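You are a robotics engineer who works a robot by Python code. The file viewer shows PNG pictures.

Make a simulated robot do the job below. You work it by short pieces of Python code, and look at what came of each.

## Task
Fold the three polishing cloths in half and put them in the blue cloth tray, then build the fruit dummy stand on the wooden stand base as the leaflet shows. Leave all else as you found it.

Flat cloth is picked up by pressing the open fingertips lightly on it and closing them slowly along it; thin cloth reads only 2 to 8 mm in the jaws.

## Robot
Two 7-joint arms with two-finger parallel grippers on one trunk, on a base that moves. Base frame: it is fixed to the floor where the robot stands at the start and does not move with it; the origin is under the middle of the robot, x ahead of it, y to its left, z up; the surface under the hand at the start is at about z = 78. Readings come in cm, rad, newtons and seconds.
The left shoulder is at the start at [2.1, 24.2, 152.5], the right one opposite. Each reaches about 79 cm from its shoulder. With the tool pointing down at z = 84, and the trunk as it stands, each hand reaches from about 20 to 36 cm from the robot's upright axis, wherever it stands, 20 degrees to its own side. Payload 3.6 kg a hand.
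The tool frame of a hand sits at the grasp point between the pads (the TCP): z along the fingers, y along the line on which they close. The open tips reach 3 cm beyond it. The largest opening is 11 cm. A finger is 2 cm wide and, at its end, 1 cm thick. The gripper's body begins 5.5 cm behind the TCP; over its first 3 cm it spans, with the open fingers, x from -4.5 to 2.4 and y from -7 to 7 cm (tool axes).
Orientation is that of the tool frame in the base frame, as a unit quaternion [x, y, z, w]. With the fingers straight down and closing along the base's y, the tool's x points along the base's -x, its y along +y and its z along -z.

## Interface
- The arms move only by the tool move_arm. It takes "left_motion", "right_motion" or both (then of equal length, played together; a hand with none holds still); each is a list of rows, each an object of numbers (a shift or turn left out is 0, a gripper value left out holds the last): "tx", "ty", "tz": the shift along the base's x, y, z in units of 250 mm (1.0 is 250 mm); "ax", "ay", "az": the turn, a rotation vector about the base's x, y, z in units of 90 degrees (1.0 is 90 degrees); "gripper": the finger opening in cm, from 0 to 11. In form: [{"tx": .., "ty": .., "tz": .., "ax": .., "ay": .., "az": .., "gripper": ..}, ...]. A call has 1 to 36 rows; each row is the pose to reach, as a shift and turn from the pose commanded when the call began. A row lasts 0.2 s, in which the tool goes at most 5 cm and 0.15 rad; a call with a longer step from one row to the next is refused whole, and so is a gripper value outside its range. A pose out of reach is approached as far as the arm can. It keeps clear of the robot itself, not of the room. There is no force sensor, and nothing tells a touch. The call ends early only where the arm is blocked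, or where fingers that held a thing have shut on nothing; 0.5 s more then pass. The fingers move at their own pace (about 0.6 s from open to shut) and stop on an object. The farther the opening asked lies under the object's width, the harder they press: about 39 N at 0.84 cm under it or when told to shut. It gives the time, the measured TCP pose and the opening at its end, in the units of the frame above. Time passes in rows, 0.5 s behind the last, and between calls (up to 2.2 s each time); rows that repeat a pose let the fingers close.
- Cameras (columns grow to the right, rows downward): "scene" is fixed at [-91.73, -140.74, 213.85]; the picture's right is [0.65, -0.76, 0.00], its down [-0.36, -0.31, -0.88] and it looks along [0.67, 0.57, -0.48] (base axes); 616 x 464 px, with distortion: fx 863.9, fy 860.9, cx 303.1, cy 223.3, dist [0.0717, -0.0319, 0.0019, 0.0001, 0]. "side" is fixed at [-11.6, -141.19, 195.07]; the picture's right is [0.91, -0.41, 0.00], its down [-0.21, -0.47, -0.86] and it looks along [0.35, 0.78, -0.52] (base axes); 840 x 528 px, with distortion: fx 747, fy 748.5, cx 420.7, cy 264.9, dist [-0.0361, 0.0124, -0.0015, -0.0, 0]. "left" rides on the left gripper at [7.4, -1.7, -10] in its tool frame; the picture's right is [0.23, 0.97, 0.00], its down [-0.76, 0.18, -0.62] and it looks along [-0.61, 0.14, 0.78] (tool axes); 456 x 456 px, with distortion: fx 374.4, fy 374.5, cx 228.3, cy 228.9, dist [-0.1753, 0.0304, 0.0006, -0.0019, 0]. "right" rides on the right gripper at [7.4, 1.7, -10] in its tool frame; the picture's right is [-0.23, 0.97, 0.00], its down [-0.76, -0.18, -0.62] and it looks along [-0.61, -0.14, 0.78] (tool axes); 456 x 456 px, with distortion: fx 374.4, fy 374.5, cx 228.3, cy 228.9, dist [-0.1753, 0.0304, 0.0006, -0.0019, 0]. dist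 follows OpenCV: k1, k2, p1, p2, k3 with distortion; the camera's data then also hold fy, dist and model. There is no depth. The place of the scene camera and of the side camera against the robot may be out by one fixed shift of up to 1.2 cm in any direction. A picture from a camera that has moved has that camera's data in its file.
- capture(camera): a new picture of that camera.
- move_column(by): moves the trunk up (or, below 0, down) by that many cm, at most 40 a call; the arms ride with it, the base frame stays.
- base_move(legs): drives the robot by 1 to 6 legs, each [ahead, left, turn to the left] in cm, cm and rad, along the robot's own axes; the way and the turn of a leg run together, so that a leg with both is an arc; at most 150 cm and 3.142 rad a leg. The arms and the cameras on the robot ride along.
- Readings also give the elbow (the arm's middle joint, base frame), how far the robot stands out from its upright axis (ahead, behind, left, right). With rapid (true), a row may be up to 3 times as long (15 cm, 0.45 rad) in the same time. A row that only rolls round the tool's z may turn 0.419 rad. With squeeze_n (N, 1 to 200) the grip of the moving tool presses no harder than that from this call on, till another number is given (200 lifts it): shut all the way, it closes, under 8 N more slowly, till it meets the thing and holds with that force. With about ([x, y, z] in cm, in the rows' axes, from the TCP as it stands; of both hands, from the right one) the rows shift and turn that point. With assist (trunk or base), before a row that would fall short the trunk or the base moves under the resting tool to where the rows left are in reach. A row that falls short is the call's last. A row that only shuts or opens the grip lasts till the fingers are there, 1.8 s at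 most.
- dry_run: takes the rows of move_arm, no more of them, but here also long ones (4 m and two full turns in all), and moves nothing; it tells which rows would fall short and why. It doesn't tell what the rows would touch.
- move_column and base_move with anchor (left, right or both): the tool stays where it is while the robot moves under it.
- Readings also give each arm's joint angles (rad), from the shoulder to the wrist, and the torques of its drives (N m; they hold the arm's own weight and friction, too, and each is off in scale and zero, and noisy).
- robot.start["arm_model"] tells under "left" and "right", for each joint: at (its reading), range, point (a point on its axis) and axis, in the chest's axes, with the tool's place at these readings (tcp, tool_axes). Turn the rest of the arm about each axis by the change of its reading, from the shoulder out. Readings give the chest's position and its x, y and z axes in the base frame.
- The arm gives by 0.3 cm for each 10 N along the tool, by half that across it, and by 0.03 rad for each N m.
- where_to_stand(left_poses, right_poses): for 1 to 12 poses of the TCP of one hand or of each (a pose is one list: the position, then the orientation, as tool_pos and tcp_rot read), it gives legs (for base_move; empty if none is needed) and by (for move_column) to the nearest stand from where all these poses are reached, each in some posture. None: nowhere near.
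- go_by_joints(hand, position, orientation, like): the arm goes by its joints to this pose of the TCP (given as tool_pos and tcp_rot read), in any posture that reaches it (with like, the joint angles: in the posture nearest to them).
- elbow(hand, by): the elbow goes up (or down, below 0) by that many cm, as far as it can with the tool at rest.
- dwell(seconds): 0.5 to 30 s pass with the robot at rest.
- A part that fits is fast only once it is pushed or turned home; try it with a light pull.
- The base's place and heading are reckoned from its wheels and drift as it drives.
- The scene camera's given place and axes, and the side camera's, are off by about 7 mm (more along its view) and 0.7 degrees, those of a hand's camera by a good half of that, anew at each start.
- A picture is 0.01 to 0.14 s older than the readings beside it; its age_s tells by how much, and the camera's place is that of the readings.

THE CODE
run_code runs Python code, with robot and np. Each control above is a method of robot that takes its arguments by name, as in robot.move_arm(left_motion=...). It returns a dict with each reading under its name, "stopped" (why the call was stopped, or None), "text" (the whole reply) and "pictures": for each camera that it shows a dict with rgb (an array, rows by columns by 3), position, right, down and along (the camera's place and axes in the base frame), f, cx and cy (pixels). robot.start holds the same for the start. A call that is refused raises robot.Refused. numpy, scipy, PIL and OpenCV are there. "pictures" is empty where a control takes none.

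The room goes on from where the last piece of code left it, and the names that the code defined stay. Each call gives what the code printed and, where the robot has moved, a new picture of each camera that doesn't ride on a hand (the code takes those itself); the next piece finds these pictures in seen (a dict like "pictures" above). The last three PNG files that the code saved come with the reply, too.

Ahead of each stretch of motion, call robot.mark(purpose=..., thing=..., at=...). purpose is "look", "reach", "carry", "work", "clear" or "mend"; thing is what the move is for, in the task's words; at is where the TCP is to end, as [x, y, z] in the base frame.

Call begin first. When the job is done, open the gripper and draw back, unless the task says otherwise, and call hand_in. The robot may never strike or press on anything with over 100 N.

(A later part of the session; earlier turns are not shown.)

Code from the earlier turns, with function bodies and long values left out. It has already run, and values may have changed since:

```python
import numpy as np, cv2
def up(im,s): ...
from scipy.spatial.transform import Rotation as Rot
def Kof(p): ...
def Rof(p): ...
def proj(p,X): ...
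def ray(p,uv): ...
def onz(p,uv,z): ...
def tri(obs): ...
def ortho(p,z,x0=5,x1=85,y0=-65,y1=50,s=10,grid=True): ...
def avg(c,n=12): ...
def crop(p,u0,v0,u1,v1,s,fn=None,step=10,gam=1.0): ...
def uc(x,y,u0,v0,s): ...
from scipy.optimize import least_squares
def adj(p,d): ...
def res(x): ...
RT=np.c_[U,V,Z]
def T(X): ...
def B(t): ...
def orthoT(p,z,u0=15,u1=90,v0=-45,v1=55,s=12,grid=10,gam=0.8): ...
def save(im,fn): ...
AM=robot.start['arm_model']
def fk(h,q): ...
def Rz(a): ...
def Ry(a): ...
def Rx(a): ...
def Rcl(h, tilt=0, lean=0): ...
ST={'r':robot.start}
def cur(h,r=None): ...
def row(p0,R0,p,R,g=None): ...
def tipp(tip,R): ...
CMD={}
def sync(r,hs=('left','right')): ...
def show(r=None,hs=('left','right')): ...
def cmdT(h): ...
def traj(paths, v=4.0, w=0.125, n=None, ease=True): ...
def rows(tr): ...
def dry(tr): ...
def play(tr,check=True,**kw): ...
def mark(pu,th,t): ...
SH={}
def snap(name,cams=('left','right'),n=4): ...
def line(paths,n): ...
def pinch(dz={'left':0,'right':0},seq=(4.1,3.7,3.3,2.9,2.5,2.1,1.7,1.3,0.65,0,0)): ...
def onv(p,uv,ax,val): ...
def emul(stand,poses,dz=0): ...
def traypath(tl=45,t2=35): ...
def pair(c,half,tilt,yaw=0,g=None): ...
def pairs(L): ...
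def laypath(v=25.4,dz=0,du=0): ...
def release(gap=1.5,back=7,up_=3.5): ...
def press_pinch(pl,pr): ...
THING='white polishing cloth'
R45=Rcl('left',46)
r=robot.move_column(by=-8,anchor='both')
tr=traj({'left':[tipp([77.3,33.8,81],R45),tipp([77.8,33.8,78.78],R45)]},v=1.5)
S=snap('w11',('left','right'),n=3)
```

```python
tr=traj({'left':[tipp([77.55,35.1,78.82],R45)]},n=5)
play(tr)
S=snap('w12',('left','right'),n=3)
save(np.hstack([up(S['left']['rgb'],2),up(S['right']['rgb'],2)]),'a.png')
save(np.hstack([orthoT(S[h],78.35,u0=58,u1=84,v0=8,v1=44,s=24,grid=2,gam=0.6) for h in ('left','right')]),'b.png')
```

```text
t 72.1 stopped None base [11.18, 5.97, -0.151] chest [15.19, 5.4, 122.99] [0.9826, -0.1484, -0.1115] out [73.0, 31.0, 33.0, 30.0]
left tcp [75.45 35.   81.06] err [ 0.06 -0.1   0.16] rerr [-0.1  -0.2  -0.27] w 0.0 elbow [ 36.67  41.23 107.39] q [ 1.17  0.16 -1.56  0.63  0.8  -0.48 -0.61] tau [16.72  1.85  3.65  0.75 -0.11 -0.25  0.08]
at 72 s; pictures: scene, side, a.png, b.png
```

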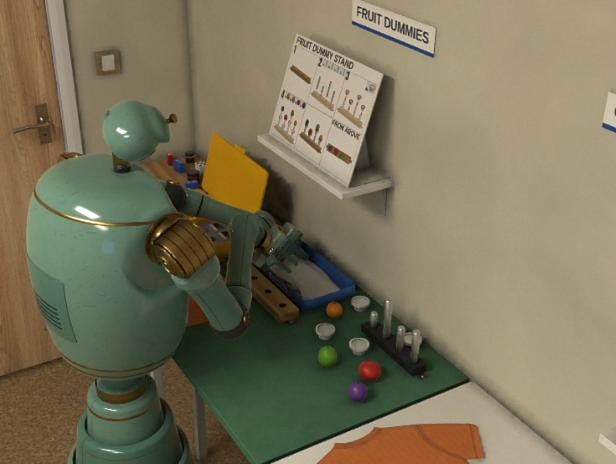

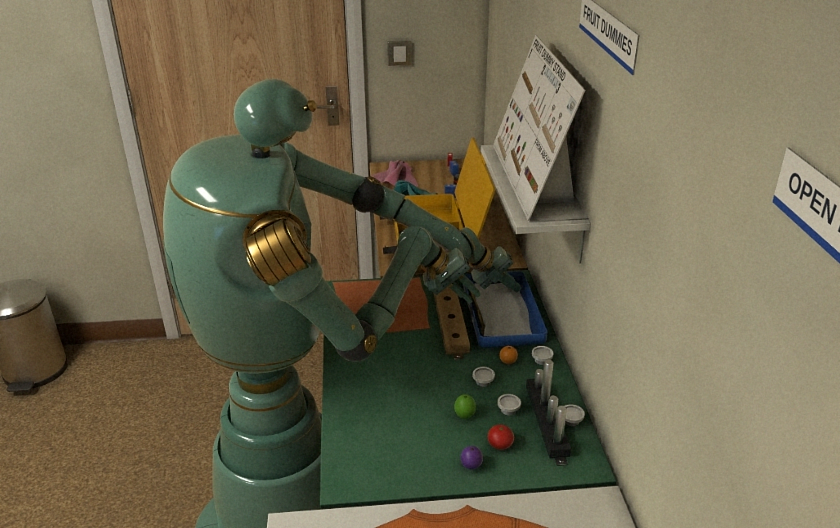

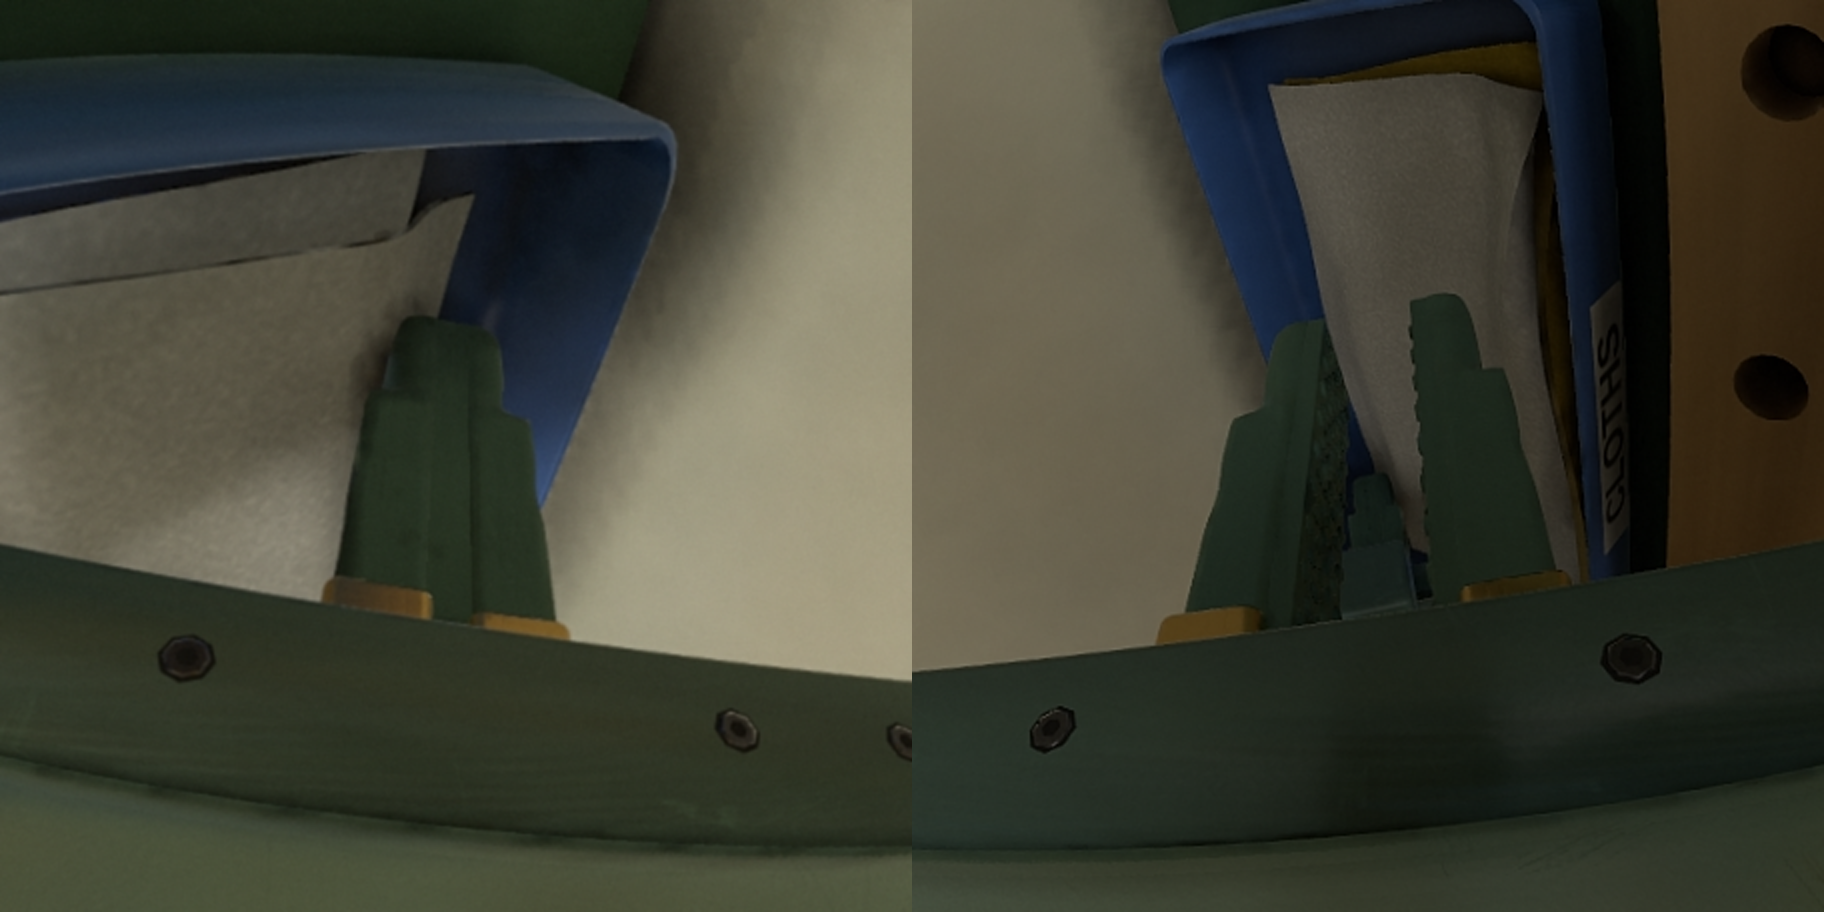

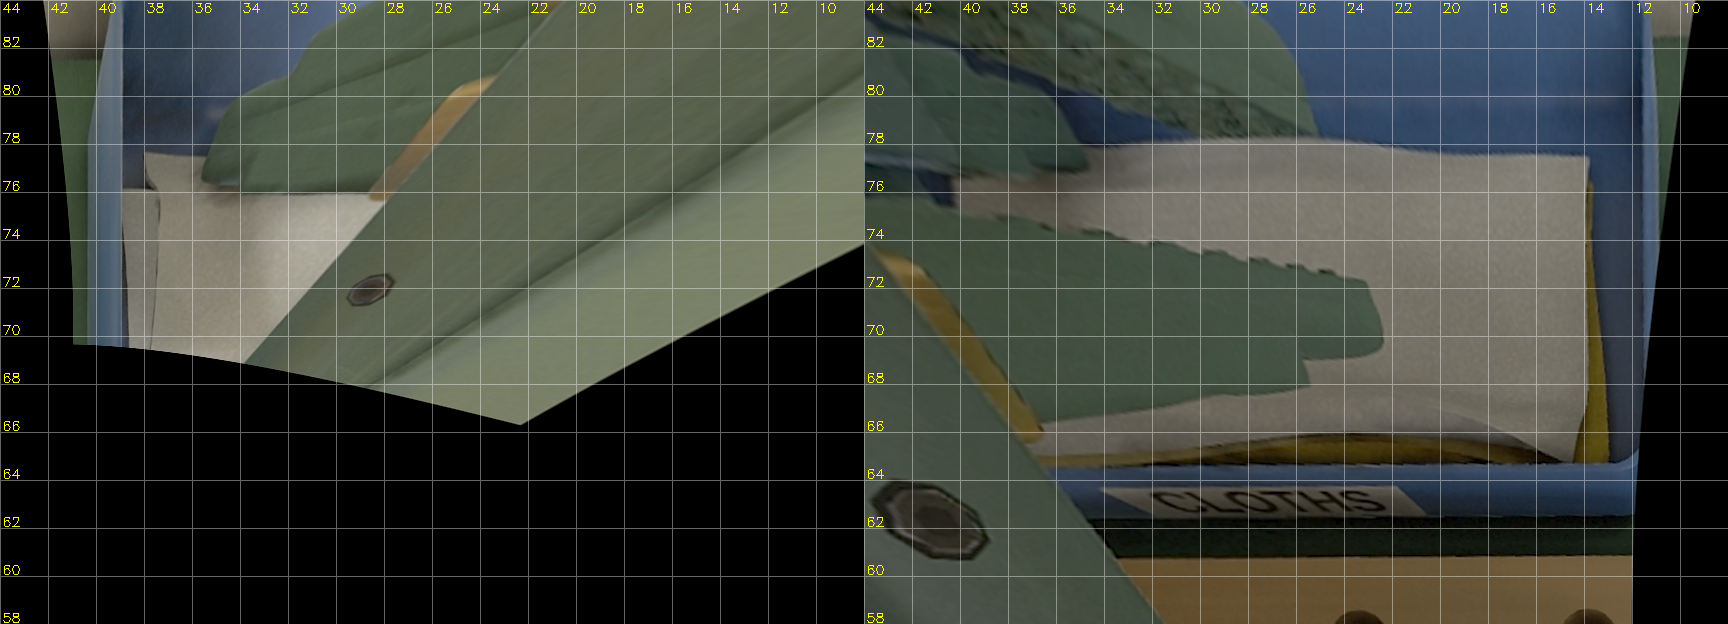

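```python
p1=[77.05,35.9,78.85]
L=[tipp(np.array([77.55,35.1,78.82])*(1-a)+np.array(p1)*a,R45)+(None,) for a in (0.3,0.65,1,1)]
L+=[tipp(np.array(p1)+d,R45)+(None,) for d in ([0,0,0.5],[-0.2,0,1.8],[-1.2,-0.2,4],[-3,-0.4,6],[-4,-0.5,7])]
play({'left':L})
S=snap('w13',('left','right','side','scene'),n=3)
save(np.hstack([crop(S['side'],455,262,555,352,9,gam=0.6),crop(S['scene'],260,230,360,320,9,gam=0.6)]),'a.png')
save(np.hstack([orthoT(S[h],78.4,u0=58,u1=84,v0=8,v1=44,s=24,grid=2,gam=0.6) for h in ('left','right')]),'b.png')
```

```text
t 74.4 stopped None base [11.18, 5.97, -0.151] chest [15.3, 5.42, 122.84] [0.9824, -0.1484, -0.1131] out [69.0, 31.0, 43.0, 30.0]
left tcp [70.92 35.48 87.87] err [ 0.03  0.08 -0.06] rerr [ 0.01  0.11 -0.02] w 0.0 elbow [ 33.79  50.28 109.59] q [ 1.21  0.47 -1.51  1.28  0.74 -0.88 -0.29] tau [19.71  1.38  8.33  1.62 -0.36  0.24  0.07]
at 74 s; pictures: scene, side, a.png, b.png
```

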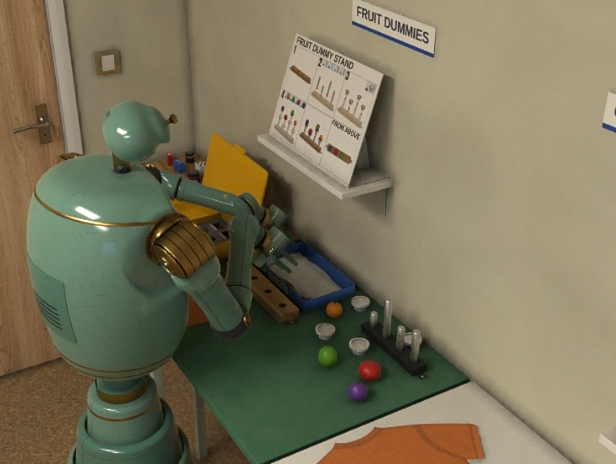

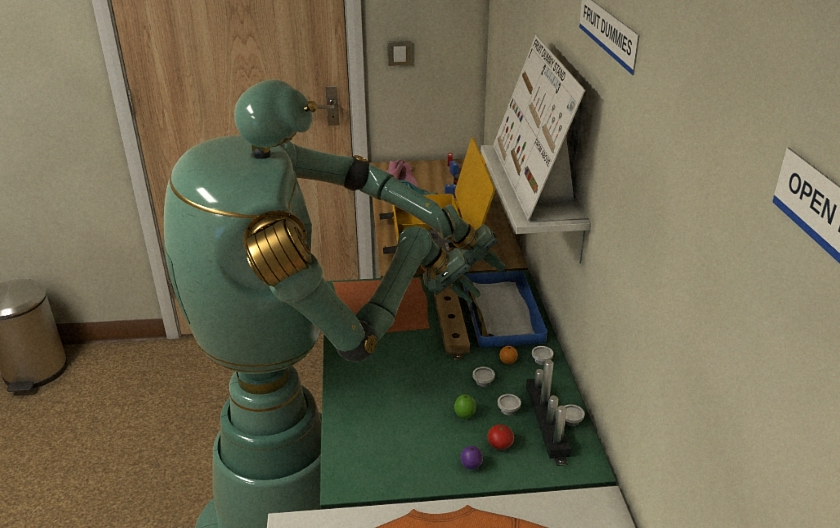

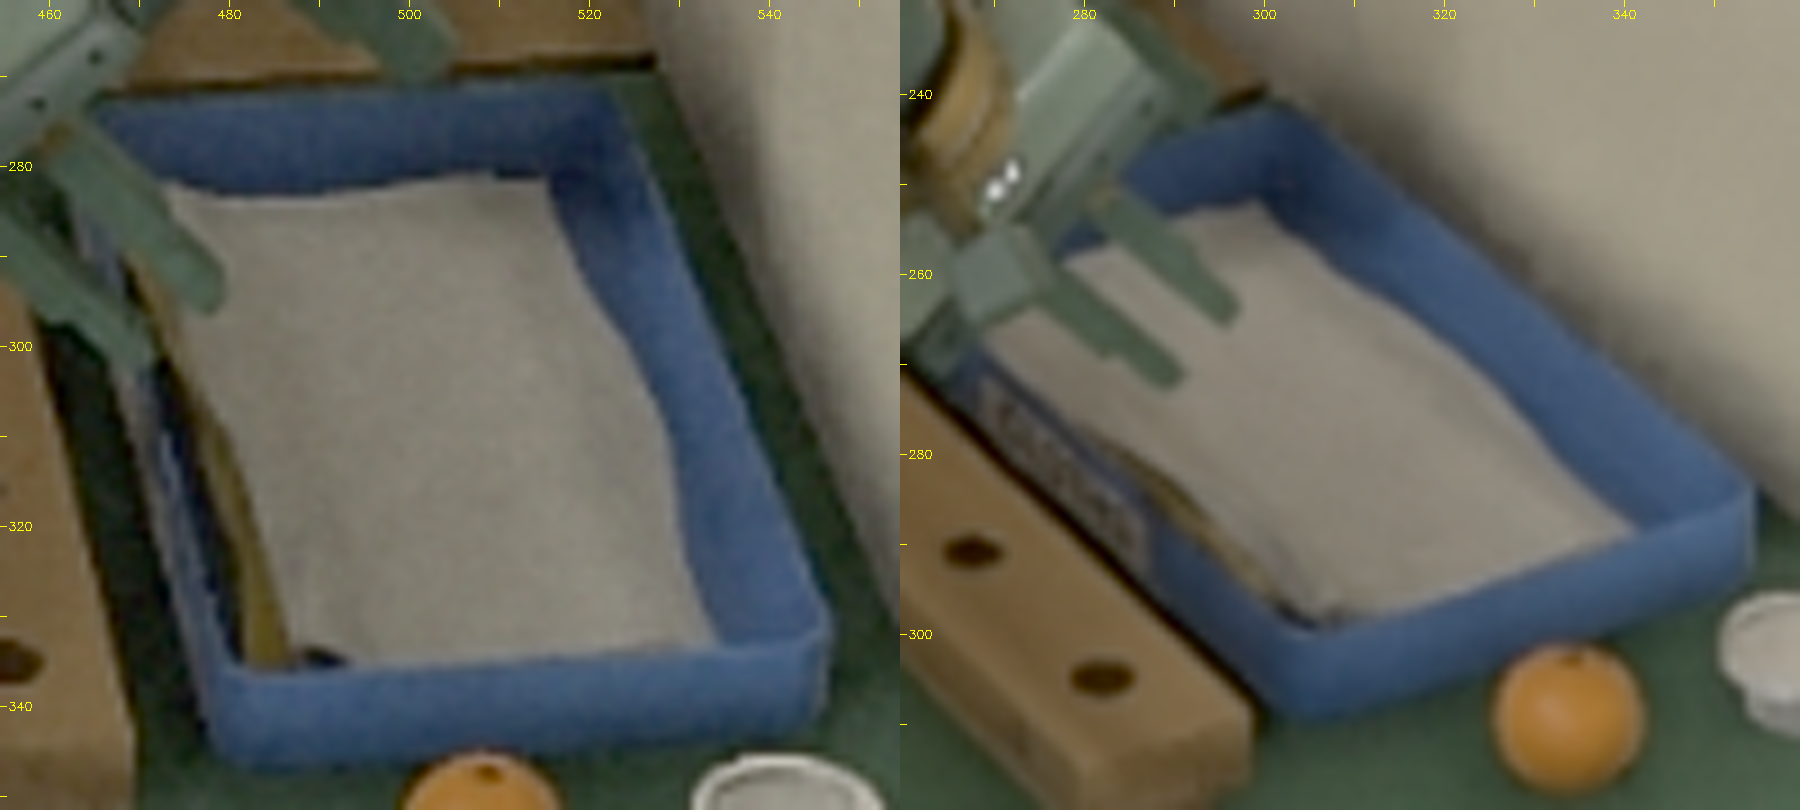

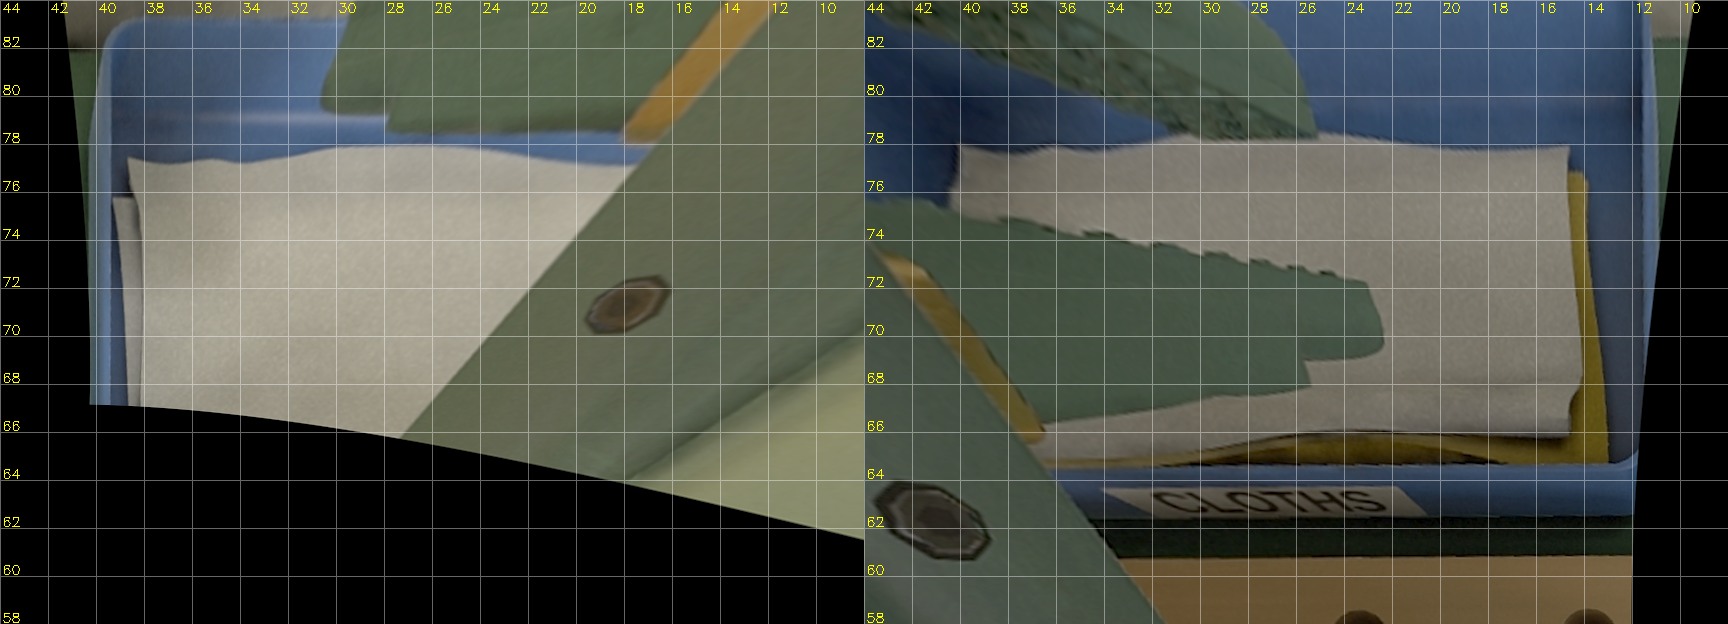

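```python
def chest(r=None):
    r=r or ST['r']; return np.array(r['chest position']),np.array(r['chest axes']).T
def ik(h,pT,RTt,q0=None,elb=None,ch=None,wq=1e-3):
    c,C=ch or chest(); p=C.T@(B(pT)-c); R=C.T@RT@RTt
    q0=np.array(ST['r'][h+'_joint angles'] if q0 is None else q0,float); rg=np.array(AM[h]['range'])
    def f(q):
        pp,RR,pts=fk(h,q); o=list(pp-p)+list(20*Rot.from_matrix(RR@R.T).as_rotvec())+list(wq*(q-q0))
        if elb is not None: o.append(0.05*((C@pts[3]+c)[2]-elb))
        return o
    s=least_squares(f,np.clip(q0,rg[:,0]+.02,rg[:,1]-.02),bounds=(rg[:,0]+.01,rg[:,1]-.01))
    pp,RR,pts=fk(h,s.x)
    return s.x,np.linalg.norm(s.fun[:6]),T(C@pts[3]+c),T(C@pts[5]+c)
tr=traj(pairs([pair([50,30,87],9.7,20,0,3),pair([38.6,32.75,82],9.75,0,0.8,4.5),pair([38.6,32.75,77.7],9.75,0,0.8,4.5)]))
print(dry(tr))
for e in (95,100,105,110,115):
    print(e,ik('right',[38.75,23,81],Rcl('right'),elb=e), ik('right',*tipp([43,22,95],Rcl('right',25)),elb=e+6))
```

```text
(12, 'every row is in reach')
95 (array([ 0.51, -0.14, -1.07,  1.54,  2.57,  2.33,  2.02]), np.float64(8.611755546406266e-08), array([30.57, -4.31, 95.  ]), array([ 38.75,  23.  , 100.  ])) (array([ 0.29, -0.39, -0.93,  1.95,  1.29,  2.85,  1.07]), np.float64(1.1063852524853481), array([22.98,  1.65, 95.44]), array([ 33.3 ,  21.27, 114.06]))
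100 (array([ 0.66, -0.07, -1.23,  1.54,  2.85,  2.22,  2.26]), np.float64(0.006394765843841131), array([34.62, -5.46, 96.7 ]), array([ 38.75,  23.01, 100.  ])) (array([ 0.29, -0.39, -0.93,  1.95,  1.29,  2.85,  1.07]), np.float64(1.106404766945171), array([22.99,  1.65, 95.44]), array([ 33.3 ,  21.27, 114.06]))
105 (array([ 0.66, -0.07, -1.23,  1.54,  2.85,  2.22,  2.26]), np.float64(0.016082105546813115), array([34.62, -5.45, 96.71]), array([ 38.75,  23.02, 100.  ])) (array([ 0.29, -0.39, -0.93,  1.95,  1.29,  2.85,  1.07]), np.float64(1.1064364625223022), array([22.99,  1.65, 95.45]), array([ 33.3 ,  21.28, 114.06]))
110 (array([ 0.66, -0.07, -1.23,  1.54,  2.85,  2.22,  2.26]), np.float64(0.02577500201448111), array([34.63, -5.44, 96.72]), array([ 38.75,  23.03, 100.01])) (array([ 0.29, -0.39, -0.93,  1.95,  1.29,  2.85,  1.07]), np.float64(1.1064803885078702), array([22.99,  1.65, 95.45]), array([ 33.31,  21.28, 114.06]))
115 (array([ 0.66, -0.07, -1.23,  1.54,  2.85,  2.22,  2.26]), np.float64(0.03547344304135175), array([34.64, -5.43, 96.73]), array([ 38.75,  23.04, 100.01])) (array([ 0.29, -0.39, -0.93,  1.95,  1.29,  2.85,  1.07]), np.float64(1.1065366247383397), array([23.  ,  1.65, 95.45]), array([ 33.31,  21.28, 114.06]))
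at 74 s; pictures: scene, side
```

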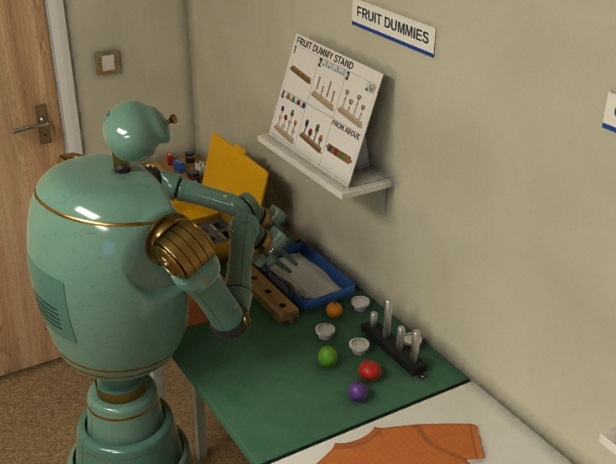

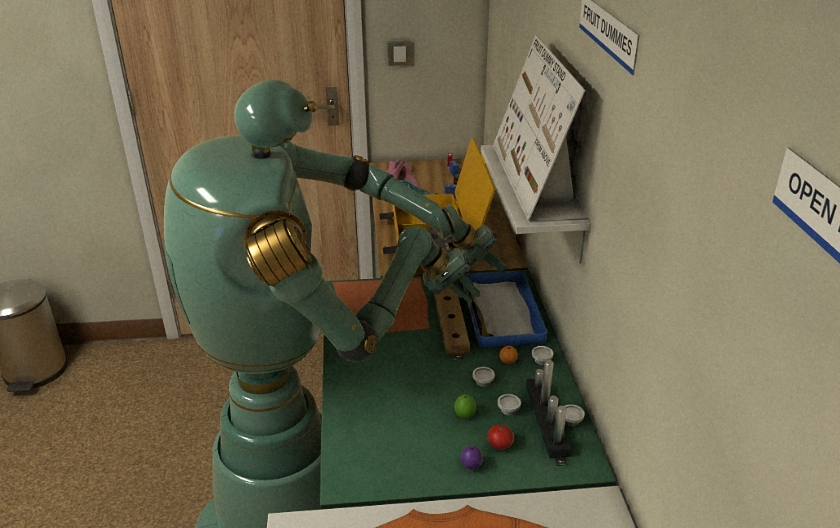

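```python
def sparse(P_): 
    return robot.dry_run(**{h+'_motion':[row(*CMD[h],B(k[0]),RT@k[1]) for k in P_[h]] for h in P_})['text']
pre=[pair([50,30,87],9.7,20,0,3),pair([38.6,32.75,82],9.75,0,0.8,4.5),pair([38.6,32.75,77.7],9.75,0,0.8,4.5)]
lay=[pair([63,25.5,95.5],9.75,42),pair([77,25.5,94],9.75,47),pair([76.4,25.5,90],9.75,47),pair([66.5,25.5,81.5],9.75,42)]
for lift in ([pair([38.6,32.5,84],9.75,5),pair([42,30,91],9.75,25),pair([48,27,95.3],9.75,35)],
             [pair([38.8,32,84],9.75,10),pair([43,29,91],9.75,30),pair([50,26,95.3],9.75,42)],
             [pair([39,31.5,84],9.75,15),pair([44,28,91],9.75,35),pair([51,26,95.3],9.75,47)]):
    print(sparse(pairs(pre+lift+lay)))
    q=None
    for k in pairs(pre+lift+lay)['right']:
        q,e,el,wr=ik('right',k[0],k[1],q,wq=0.02); print('   ',q,round(e,2),el)
```

```text
every row is in reach
    [ 0.55 -0.15 -0.89  1.71  2.08  2.52  1.62] 0.0 [32.05 -3.96 95.8 ]
    [ 0.43 -0.23 -0.93  1.63  2.16  2.65  1.63] 0.0 [27.93 -2.22 94.78]
    [ 0.32 -0.27 -0.85  1.53  2.23  2.37  1.72] 0.0 [24.83 -1.77 94.14]
    [ 0.51 -0.17 -1.06  1.72  2.17  2.74  1.71] 0.0 [30.43 -3.42 95.25]
    [ 0.99 -0.01 -1.46  1.97  2.35  2.85  2.1 ] 0.0 [ 42.14  -5.93 102.96]
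    [ 1.14  0.11 -1.47  2.06  2.34  2.85  2.08] 0.0 [ 45.61  -9.04 106.8 ]
    [ 1.01  0.18 -1.15  1.76  2.53  2.22  2.08] 0.0 [ 44.07 -11.8  104.01]
    [ 1.05  0.05 -0.95  1.2   2.72  1.59  2.14] 0.0 [ 44.51  -7.84 105.42]
    [ 0.98  0.03 -0.96  1.15  2.7   1.49  2.21] 0.0 [ 43.27  -7.62 103.77]
    [ 0.77  0.09 -1.07  1.36  2.59  1.61  2.32] 0.0 [ 38.79 -10.11  98.63]
every row is in reach
    [ 0.55 -0.15 -0.89  1.71  2.08  2.52  1.62] 0.0 [32.05 -3.96 95.8 ]
    [ 0.43 -0.23 -0.93  1.63  2.16  2.65  1.63] 0.0 [27.93 -2.22 94.78]
    [ 0.32 -0.27 -0.85  1.53  2.23  2.37  1.72] 0.0 [24.83 -1.77 94.14]
    [ 0.47 -0.16 -1.09  1.77  2.07  2.72  1.71] 0.0 [29.43 -3.95 94.67]
    [ 0.27 -0.23 -1.    2.    1.46  2.7   1.32] 0.0 [23.32 -2.83 93.47]
    [ 0.41 -0.12 -0.95  2.08  1.58  2.57  1.38] 0.0 [28.4  -5.51 93.83]
    [ 0.6  -0.15 -0.66  1.76  2.04  2.13  1.56] 0.0 [33.84 -4.22 96.65]
    [ 0.84 -0.2  -0.46  1.2   2.35  1.53  1.81] 0.0 [ 39.31  -2.09 101.69]
    [ 0.78 -0.2  -0.46  1.15  2.35  1.41  1.9 ] 0.0 [ 38.1   -2.27 100.49]
    [ 0.49 -0.18 -0.56  1.36  2.26  1.46  1.96] 0.0 [30.91 -4.14 95.21]
every row is in reach
    [ 0.55 -0.15 -0.89  1.71  2.08  2.52  1.62] 0.0 [32.05 -3.96 95.8 ]
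    [ 0.43 -0.23 -0.93  1.63  2.16  2.65  1.63] 0.0 [27.93 -2.22 94.78]
    [ 0.32 -0.27 -0.85  1.53  2.23  2.37  1.72] 0.0 [24.83 -1.77 94.14]
    [ 0.4  -0.16 -1.09  1.81  1.94  2.67  1.68] 0.0 [27.22 -4.16 93.87]
    [ 0.32 -0.14 -1.06  2.03  1.52  2.65  1.44] 0.0 [25.29 -5.14 93.09]
    [ 0.47 -0.05 -1.03  2.06  1.64  2.5   1.54] 0.0 [30.24 -7.26 94.07]
    [ 0.64 -0.1  -0.71  1.76  2.08  2.17  1.61] 0.0 [35.17 -5.41 97.06]
    [ 0.85 -0.17 -0.51  1.2   2.38  1.54  1.84] 0.0 [ 39.87  -2.81 101.87]
    [ 0.8  -0.17 -0.51  1.15  2.38  1.43  1.93] 0.0 [ 38.63  -2.93 100.63]
    [ 0.51 -0.14 -0.61  1.36  2.29  1.49  1.99] 0.0 [31.7  -4.95 95.3 ]
at 74 s; pictures: scene, side
```

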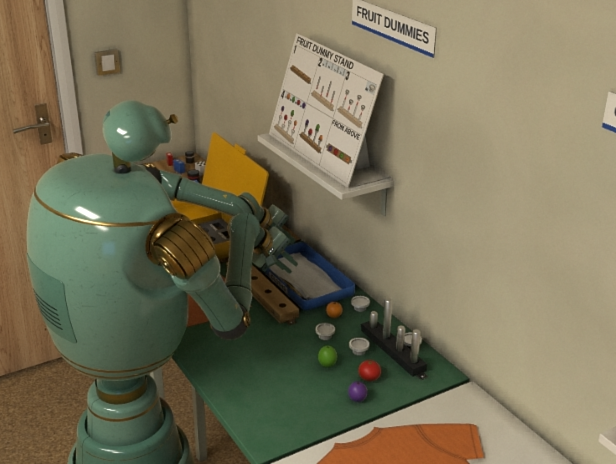

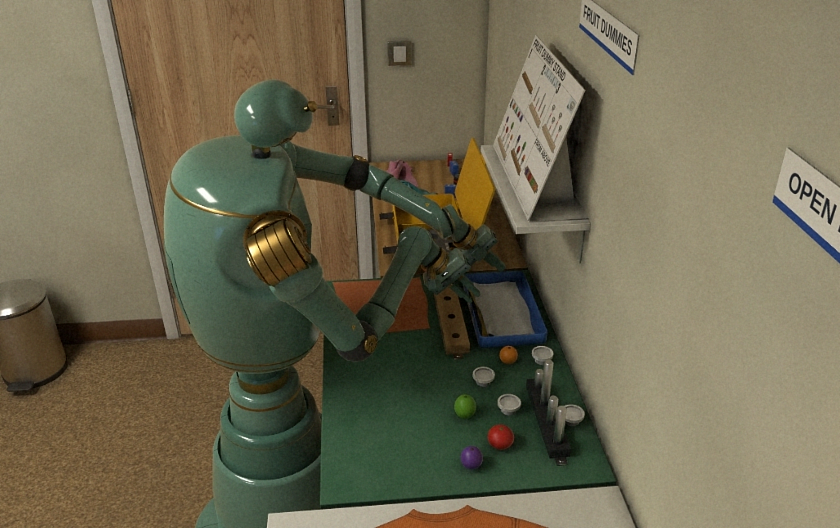

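```python
THING='orange polishing cloth'
mark('reach',THING,[38.45,42.5,81])
play(traj(pairs([pair([52,28.5,88],9.7,25,0,3),pair([38.6,32.75,82],9.75,0,0.8,4.5)])))
S=snap('o0',('left','right'))
save(np.hstack([orthoT(S[h],78.1,u0=20,u1=58,v0=13,v1=51,s=20,grid=2) for h in ('left','right')]),'b.png')
save(orthoT(SH['s1']['side'],78.1,u0=20,u1=58,v0=13,v1=51,s=20,grid=2),'a.png')
```

```text
t 77.5 stopped None base [11.18, 5.96, -0.151] chest [15.29, 5.42, 122.83] [0.9824, -0.1485, -0.113] out [41.0, 31.0, 57.0, 30.0]
left tcp [38.46 42.53 84.92] err [-0.01  0.03 -0.08] rerr [-0.2  -0.28 -0.07] w 4.5 elbow [ 20.16  62.66 114.21] q [ 1.18  1.09 -1.65  2.11  1.51 -1.48 -0.2 ] tau [11.5   3.33  7.2   2.24 -0.05 -0.05  0.17]
right tcp [38.67 22.98 84.98] err [-0.07 -0.02 -0.02] rerr [ 0.09 -0.07  0.02] w 4.51 elbow [30.79 -3.57 95.39] q [ 0.52 -0.16 -1.03  1.64  2.38  2.58  1.82] tau [ 7.02 -7.44  2.27  6.09 -0.03 -0.05 -0.01]
at 77 s; pictures: scene, side, b.png, a.png
```

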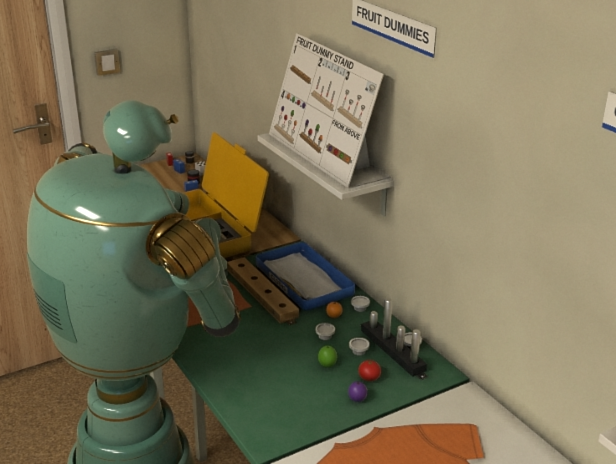

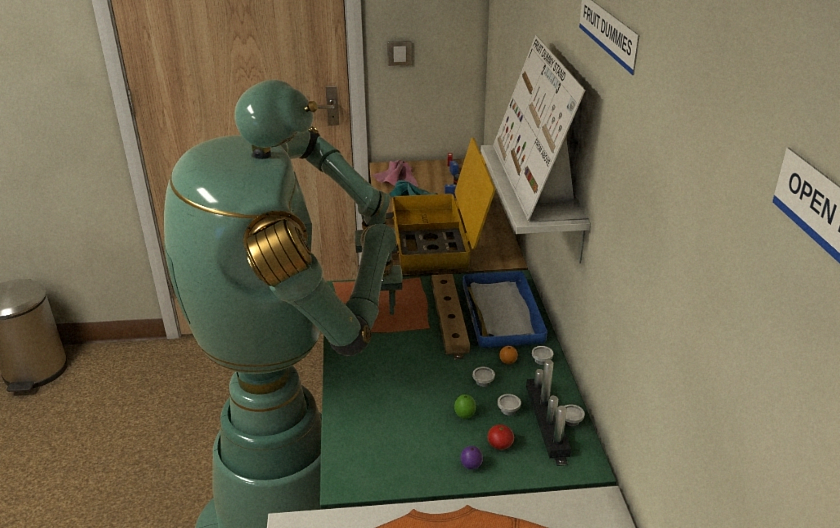

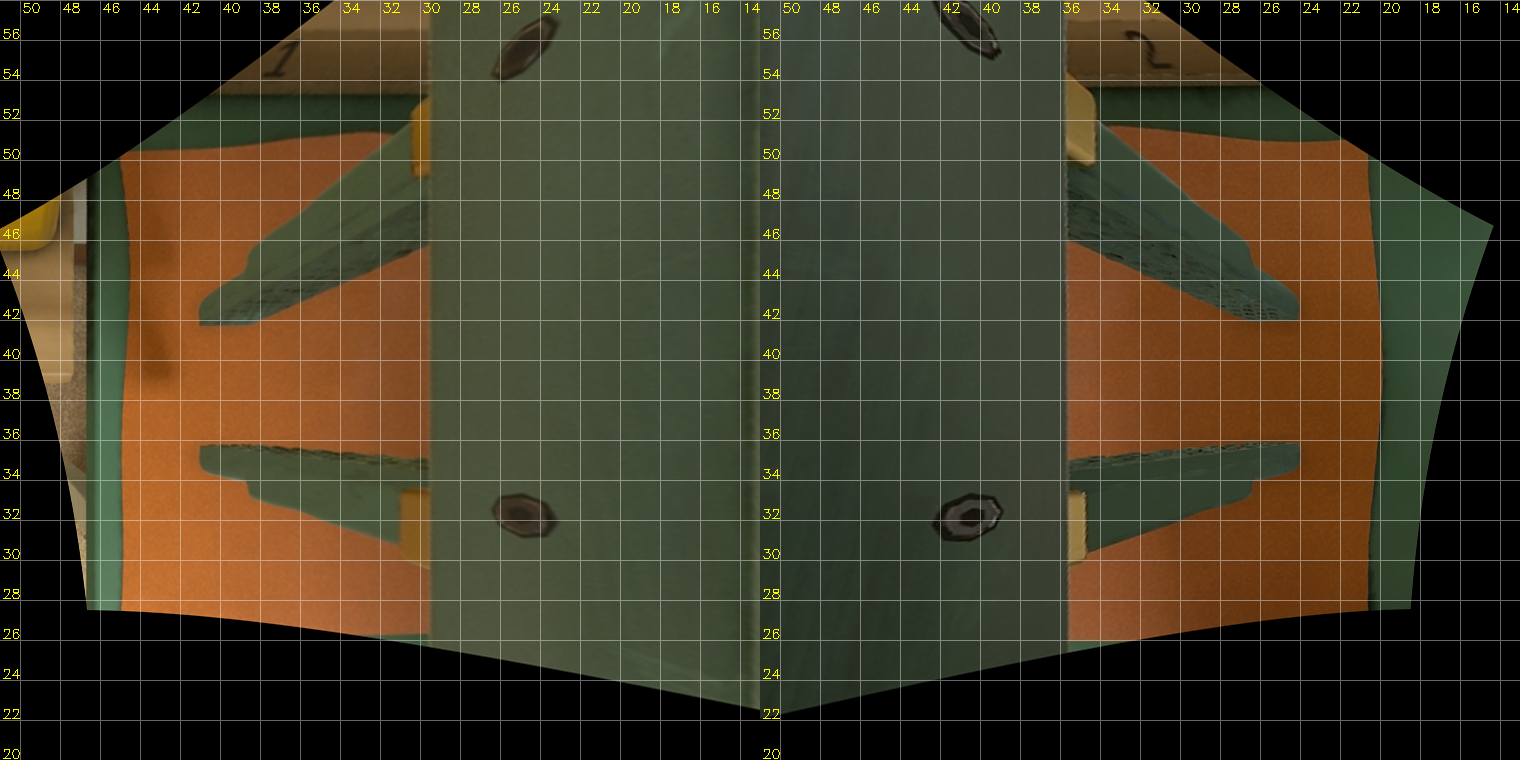

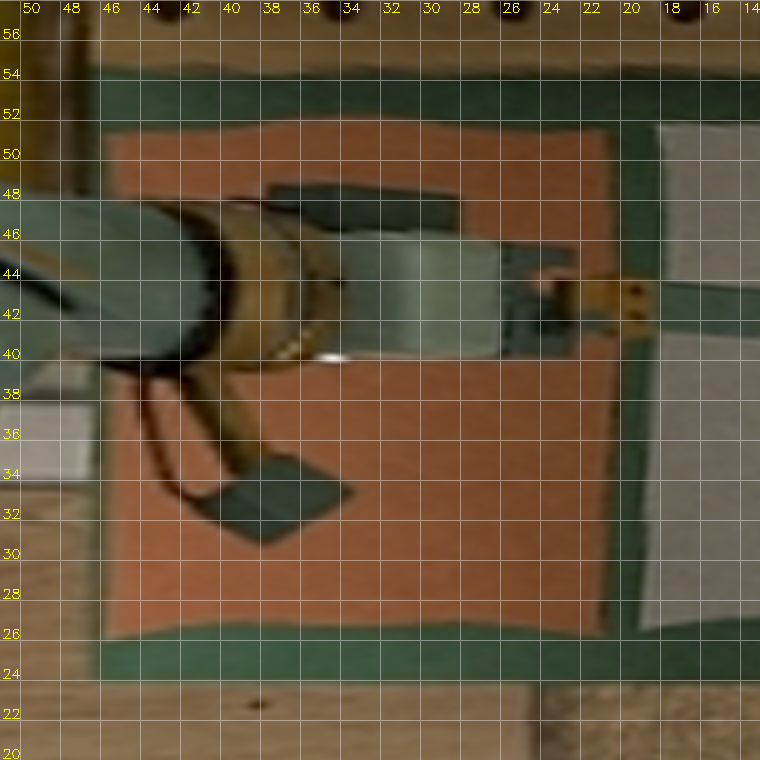

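```python
r=play(traj({'left':[([38.45,42.0,80.75],Rz(0.2)@Rcl('left'))],'right':[([38.52,22.9,80.85],Rz(0.2)@Rcl('right'))]},n=5))
e={h:T(cur(h)[0]-CMD[h][0])[2] for h in ('left','right')}
if min(e.values())>0.1:
    mark('work',THING,[38.45,42,81])
    pinch({h:float(np.clip(e[h]-0.27,-0.2,0.4)) for h in e},seq=(4.1,3.7,3.3,2.9,2.5))
S=snap('o1',n=2)
save(np.hstack([crop(S['left'],130,60,330,260,4.5,gam=0.6),crop(S['right'],130,60,330,260,4.5,gam=0.6)]),'a.png')
```

```text
t 78.7 stopped None base [11.18, 5.97, -0.151] chest [15.16, 5.39, 122.95] [0.9827, -0.1484, -0.1112] out [41.0, 31.0, 56.0, 30.0]
left tcp [38.42 42.04 80.99] err [-0.03  0.04  0.24] rerr [-0.07 -0.09  0.05] w 4.5 elbow [ 21.04  61.68 112.3 ] q [ 1.1   1.03 -1.67  2.01  1.41 -1.4  -0.23] tau [8.43 2.73 4.37 2.18 0.2  0.56 0.18]
right tcp [38.46 22.9  81.19] err [-0.06 -0.    0.34] rerr [ 0.35 -0.11  0.05] w 4.51 elbow [29.63 -4.18 94.81] q [ 0.47 -0.15 -1.04  1.55  2.51  2.35  1.97] tau [ 5.24 -5.14  1.19  3.82  0.12 -0.01  0.05]
t 80.9 stopped None base [11.18, 5.97, -0.151] chest [15.15, 5.4, 122.91] [0.9827, -0.1483, -0.1113] out [41.0, 31.0, 56.0, 30.0]
left tcp [38.39 41.97 80.99] err [-0.06 -0.03  0.27] rerr [ 0.16  0.03 -0.2 ] w 2.48 elbow [ 21.05  61.65 112.18] q [ 1.1   1.02 -1.67  2.02  1.41 -1.41 -0.23] tau [ 8.71  3.35  5.77  1.2  -0.44  0.31 -0.04]
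right tcp [38.41 22.92 81.19] err [-0.11  0.02  0.27] rerr [ 0.35 -0.11  0.05] w 2.53 elbow [29.53 -4.2  94.71] q [ 0.47 -0.15 -1.04  1.55  2.51  2.35  1.97] tau [ 5.87 -5.7   1.73  3.47 -0.25 -0.31 -0.03]
at 81 s; pictures: scene, side, a.png
```

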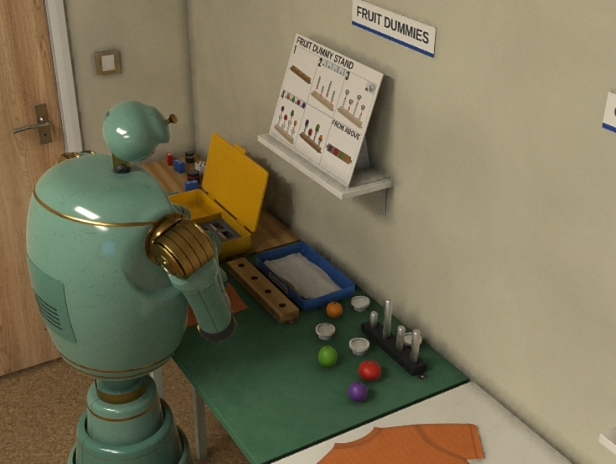

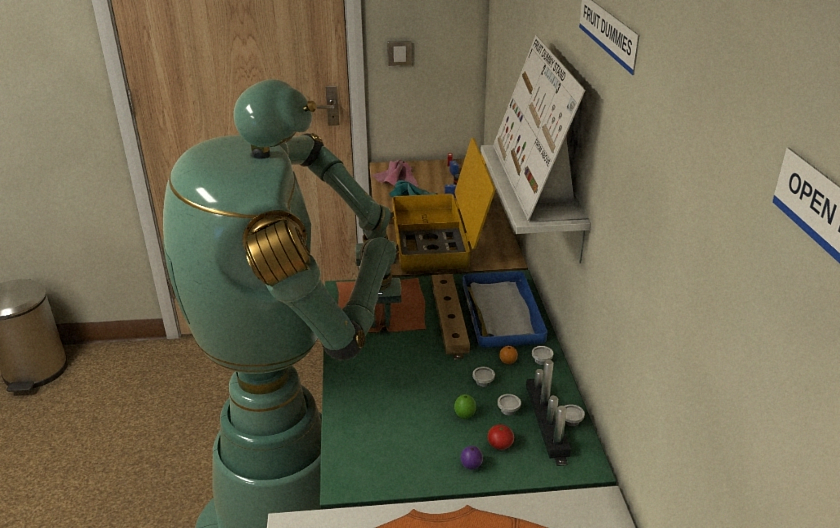

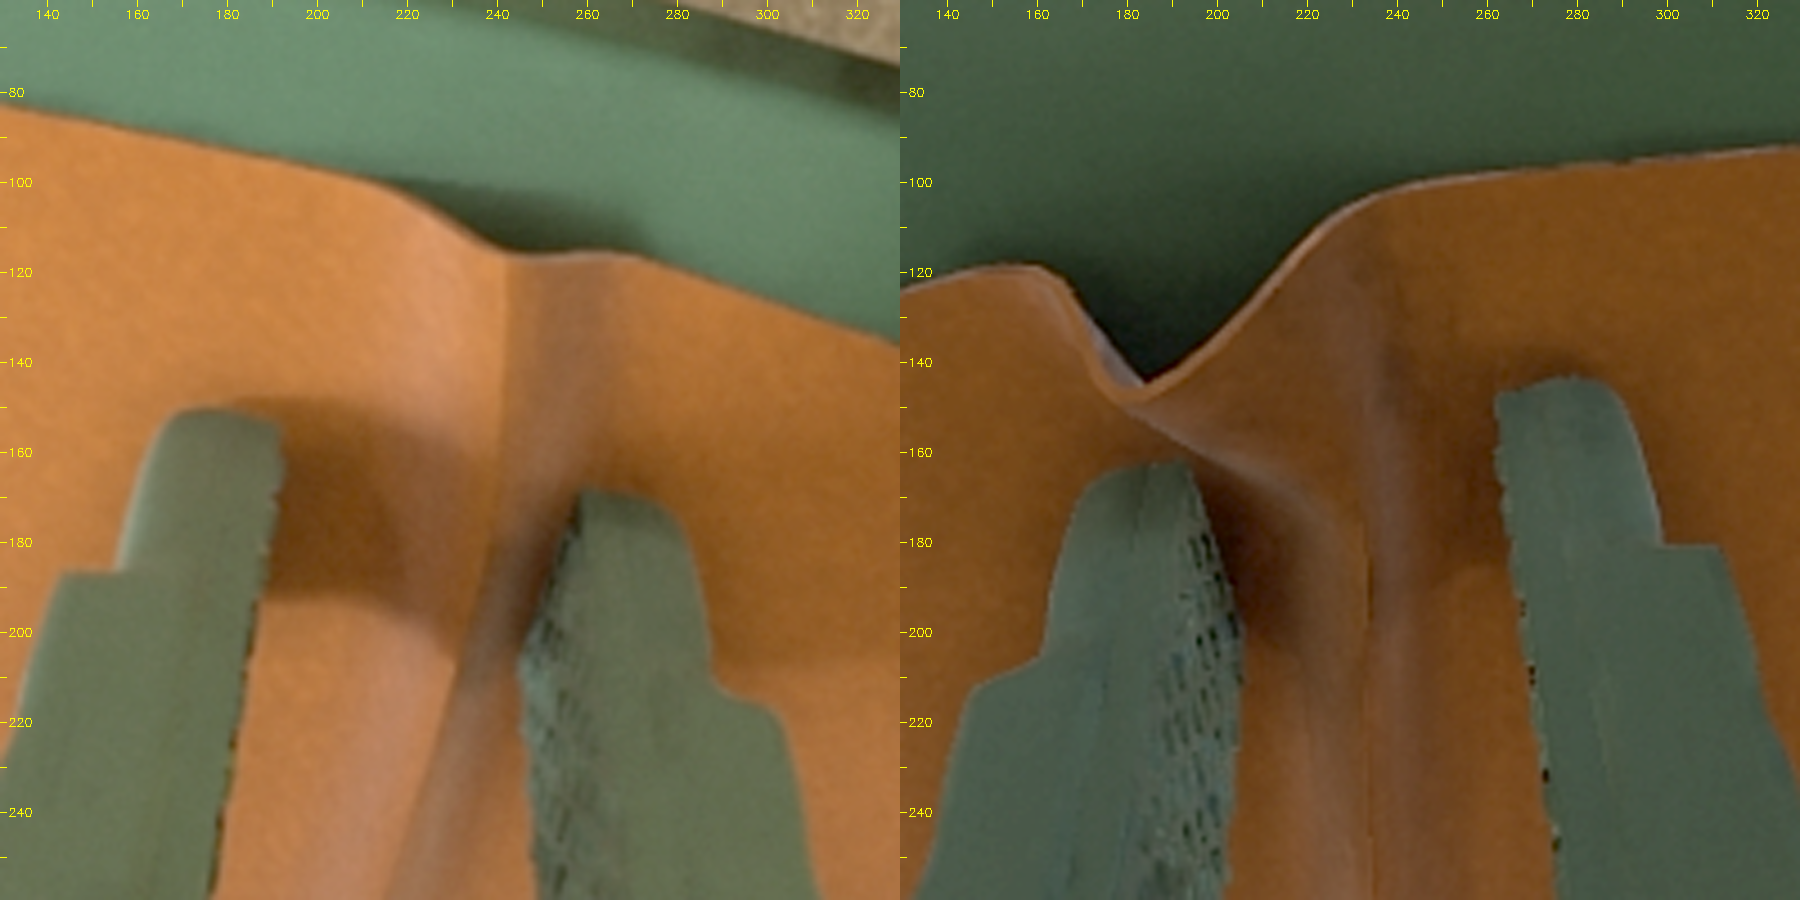

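```python
pinch({'left':0.03,'right':0.03},seq=(2.1,1.7,1.3,0.65,0))
S=snap('o2',n=2)
save(np.hstack([crop(S['left'],130,60,330,260,4.5,gam=0.6),crop(S['right'],130,60,330,260,4.5,gam=0.6)]),'a.png')
```

```text
t 87.7 stopped None base [11.18, 5.97, -0.151] chest [15.2, 5.41, 122.91] [0.9826, -0.1484, -0.1118] out [41.0, 31.0, 56.0, 30.0]
left tcp [38.43 41.95 80.99] err [-0.02 -0.05  0.24] rerr [ 0.05 -0.32  0.21] w 0.61 elbow [ 21.05  61.65 112.18] q [ 1.1   1.03 -1.67  2.02  1.4  -1.41 -0.22] tau [ 8.23  3.43  4.89  1.38 -0.14  0.22  0.09]
right tcp [38.47 22.91 81.2 ] err [-0.05  0.01  0.25] rerr [ 0.35 -0.11 -0.11] w 0.21 elbow [29.53 -4.2  94.71] q [ 0.47 -0.15 -1.04  1.55  2.51  2.35  1.97] tau [ 5.29 -5.82  1.1   4.37  0.09  0.29  0.05]
at 88 s; pictures: scene, side, a.png
```

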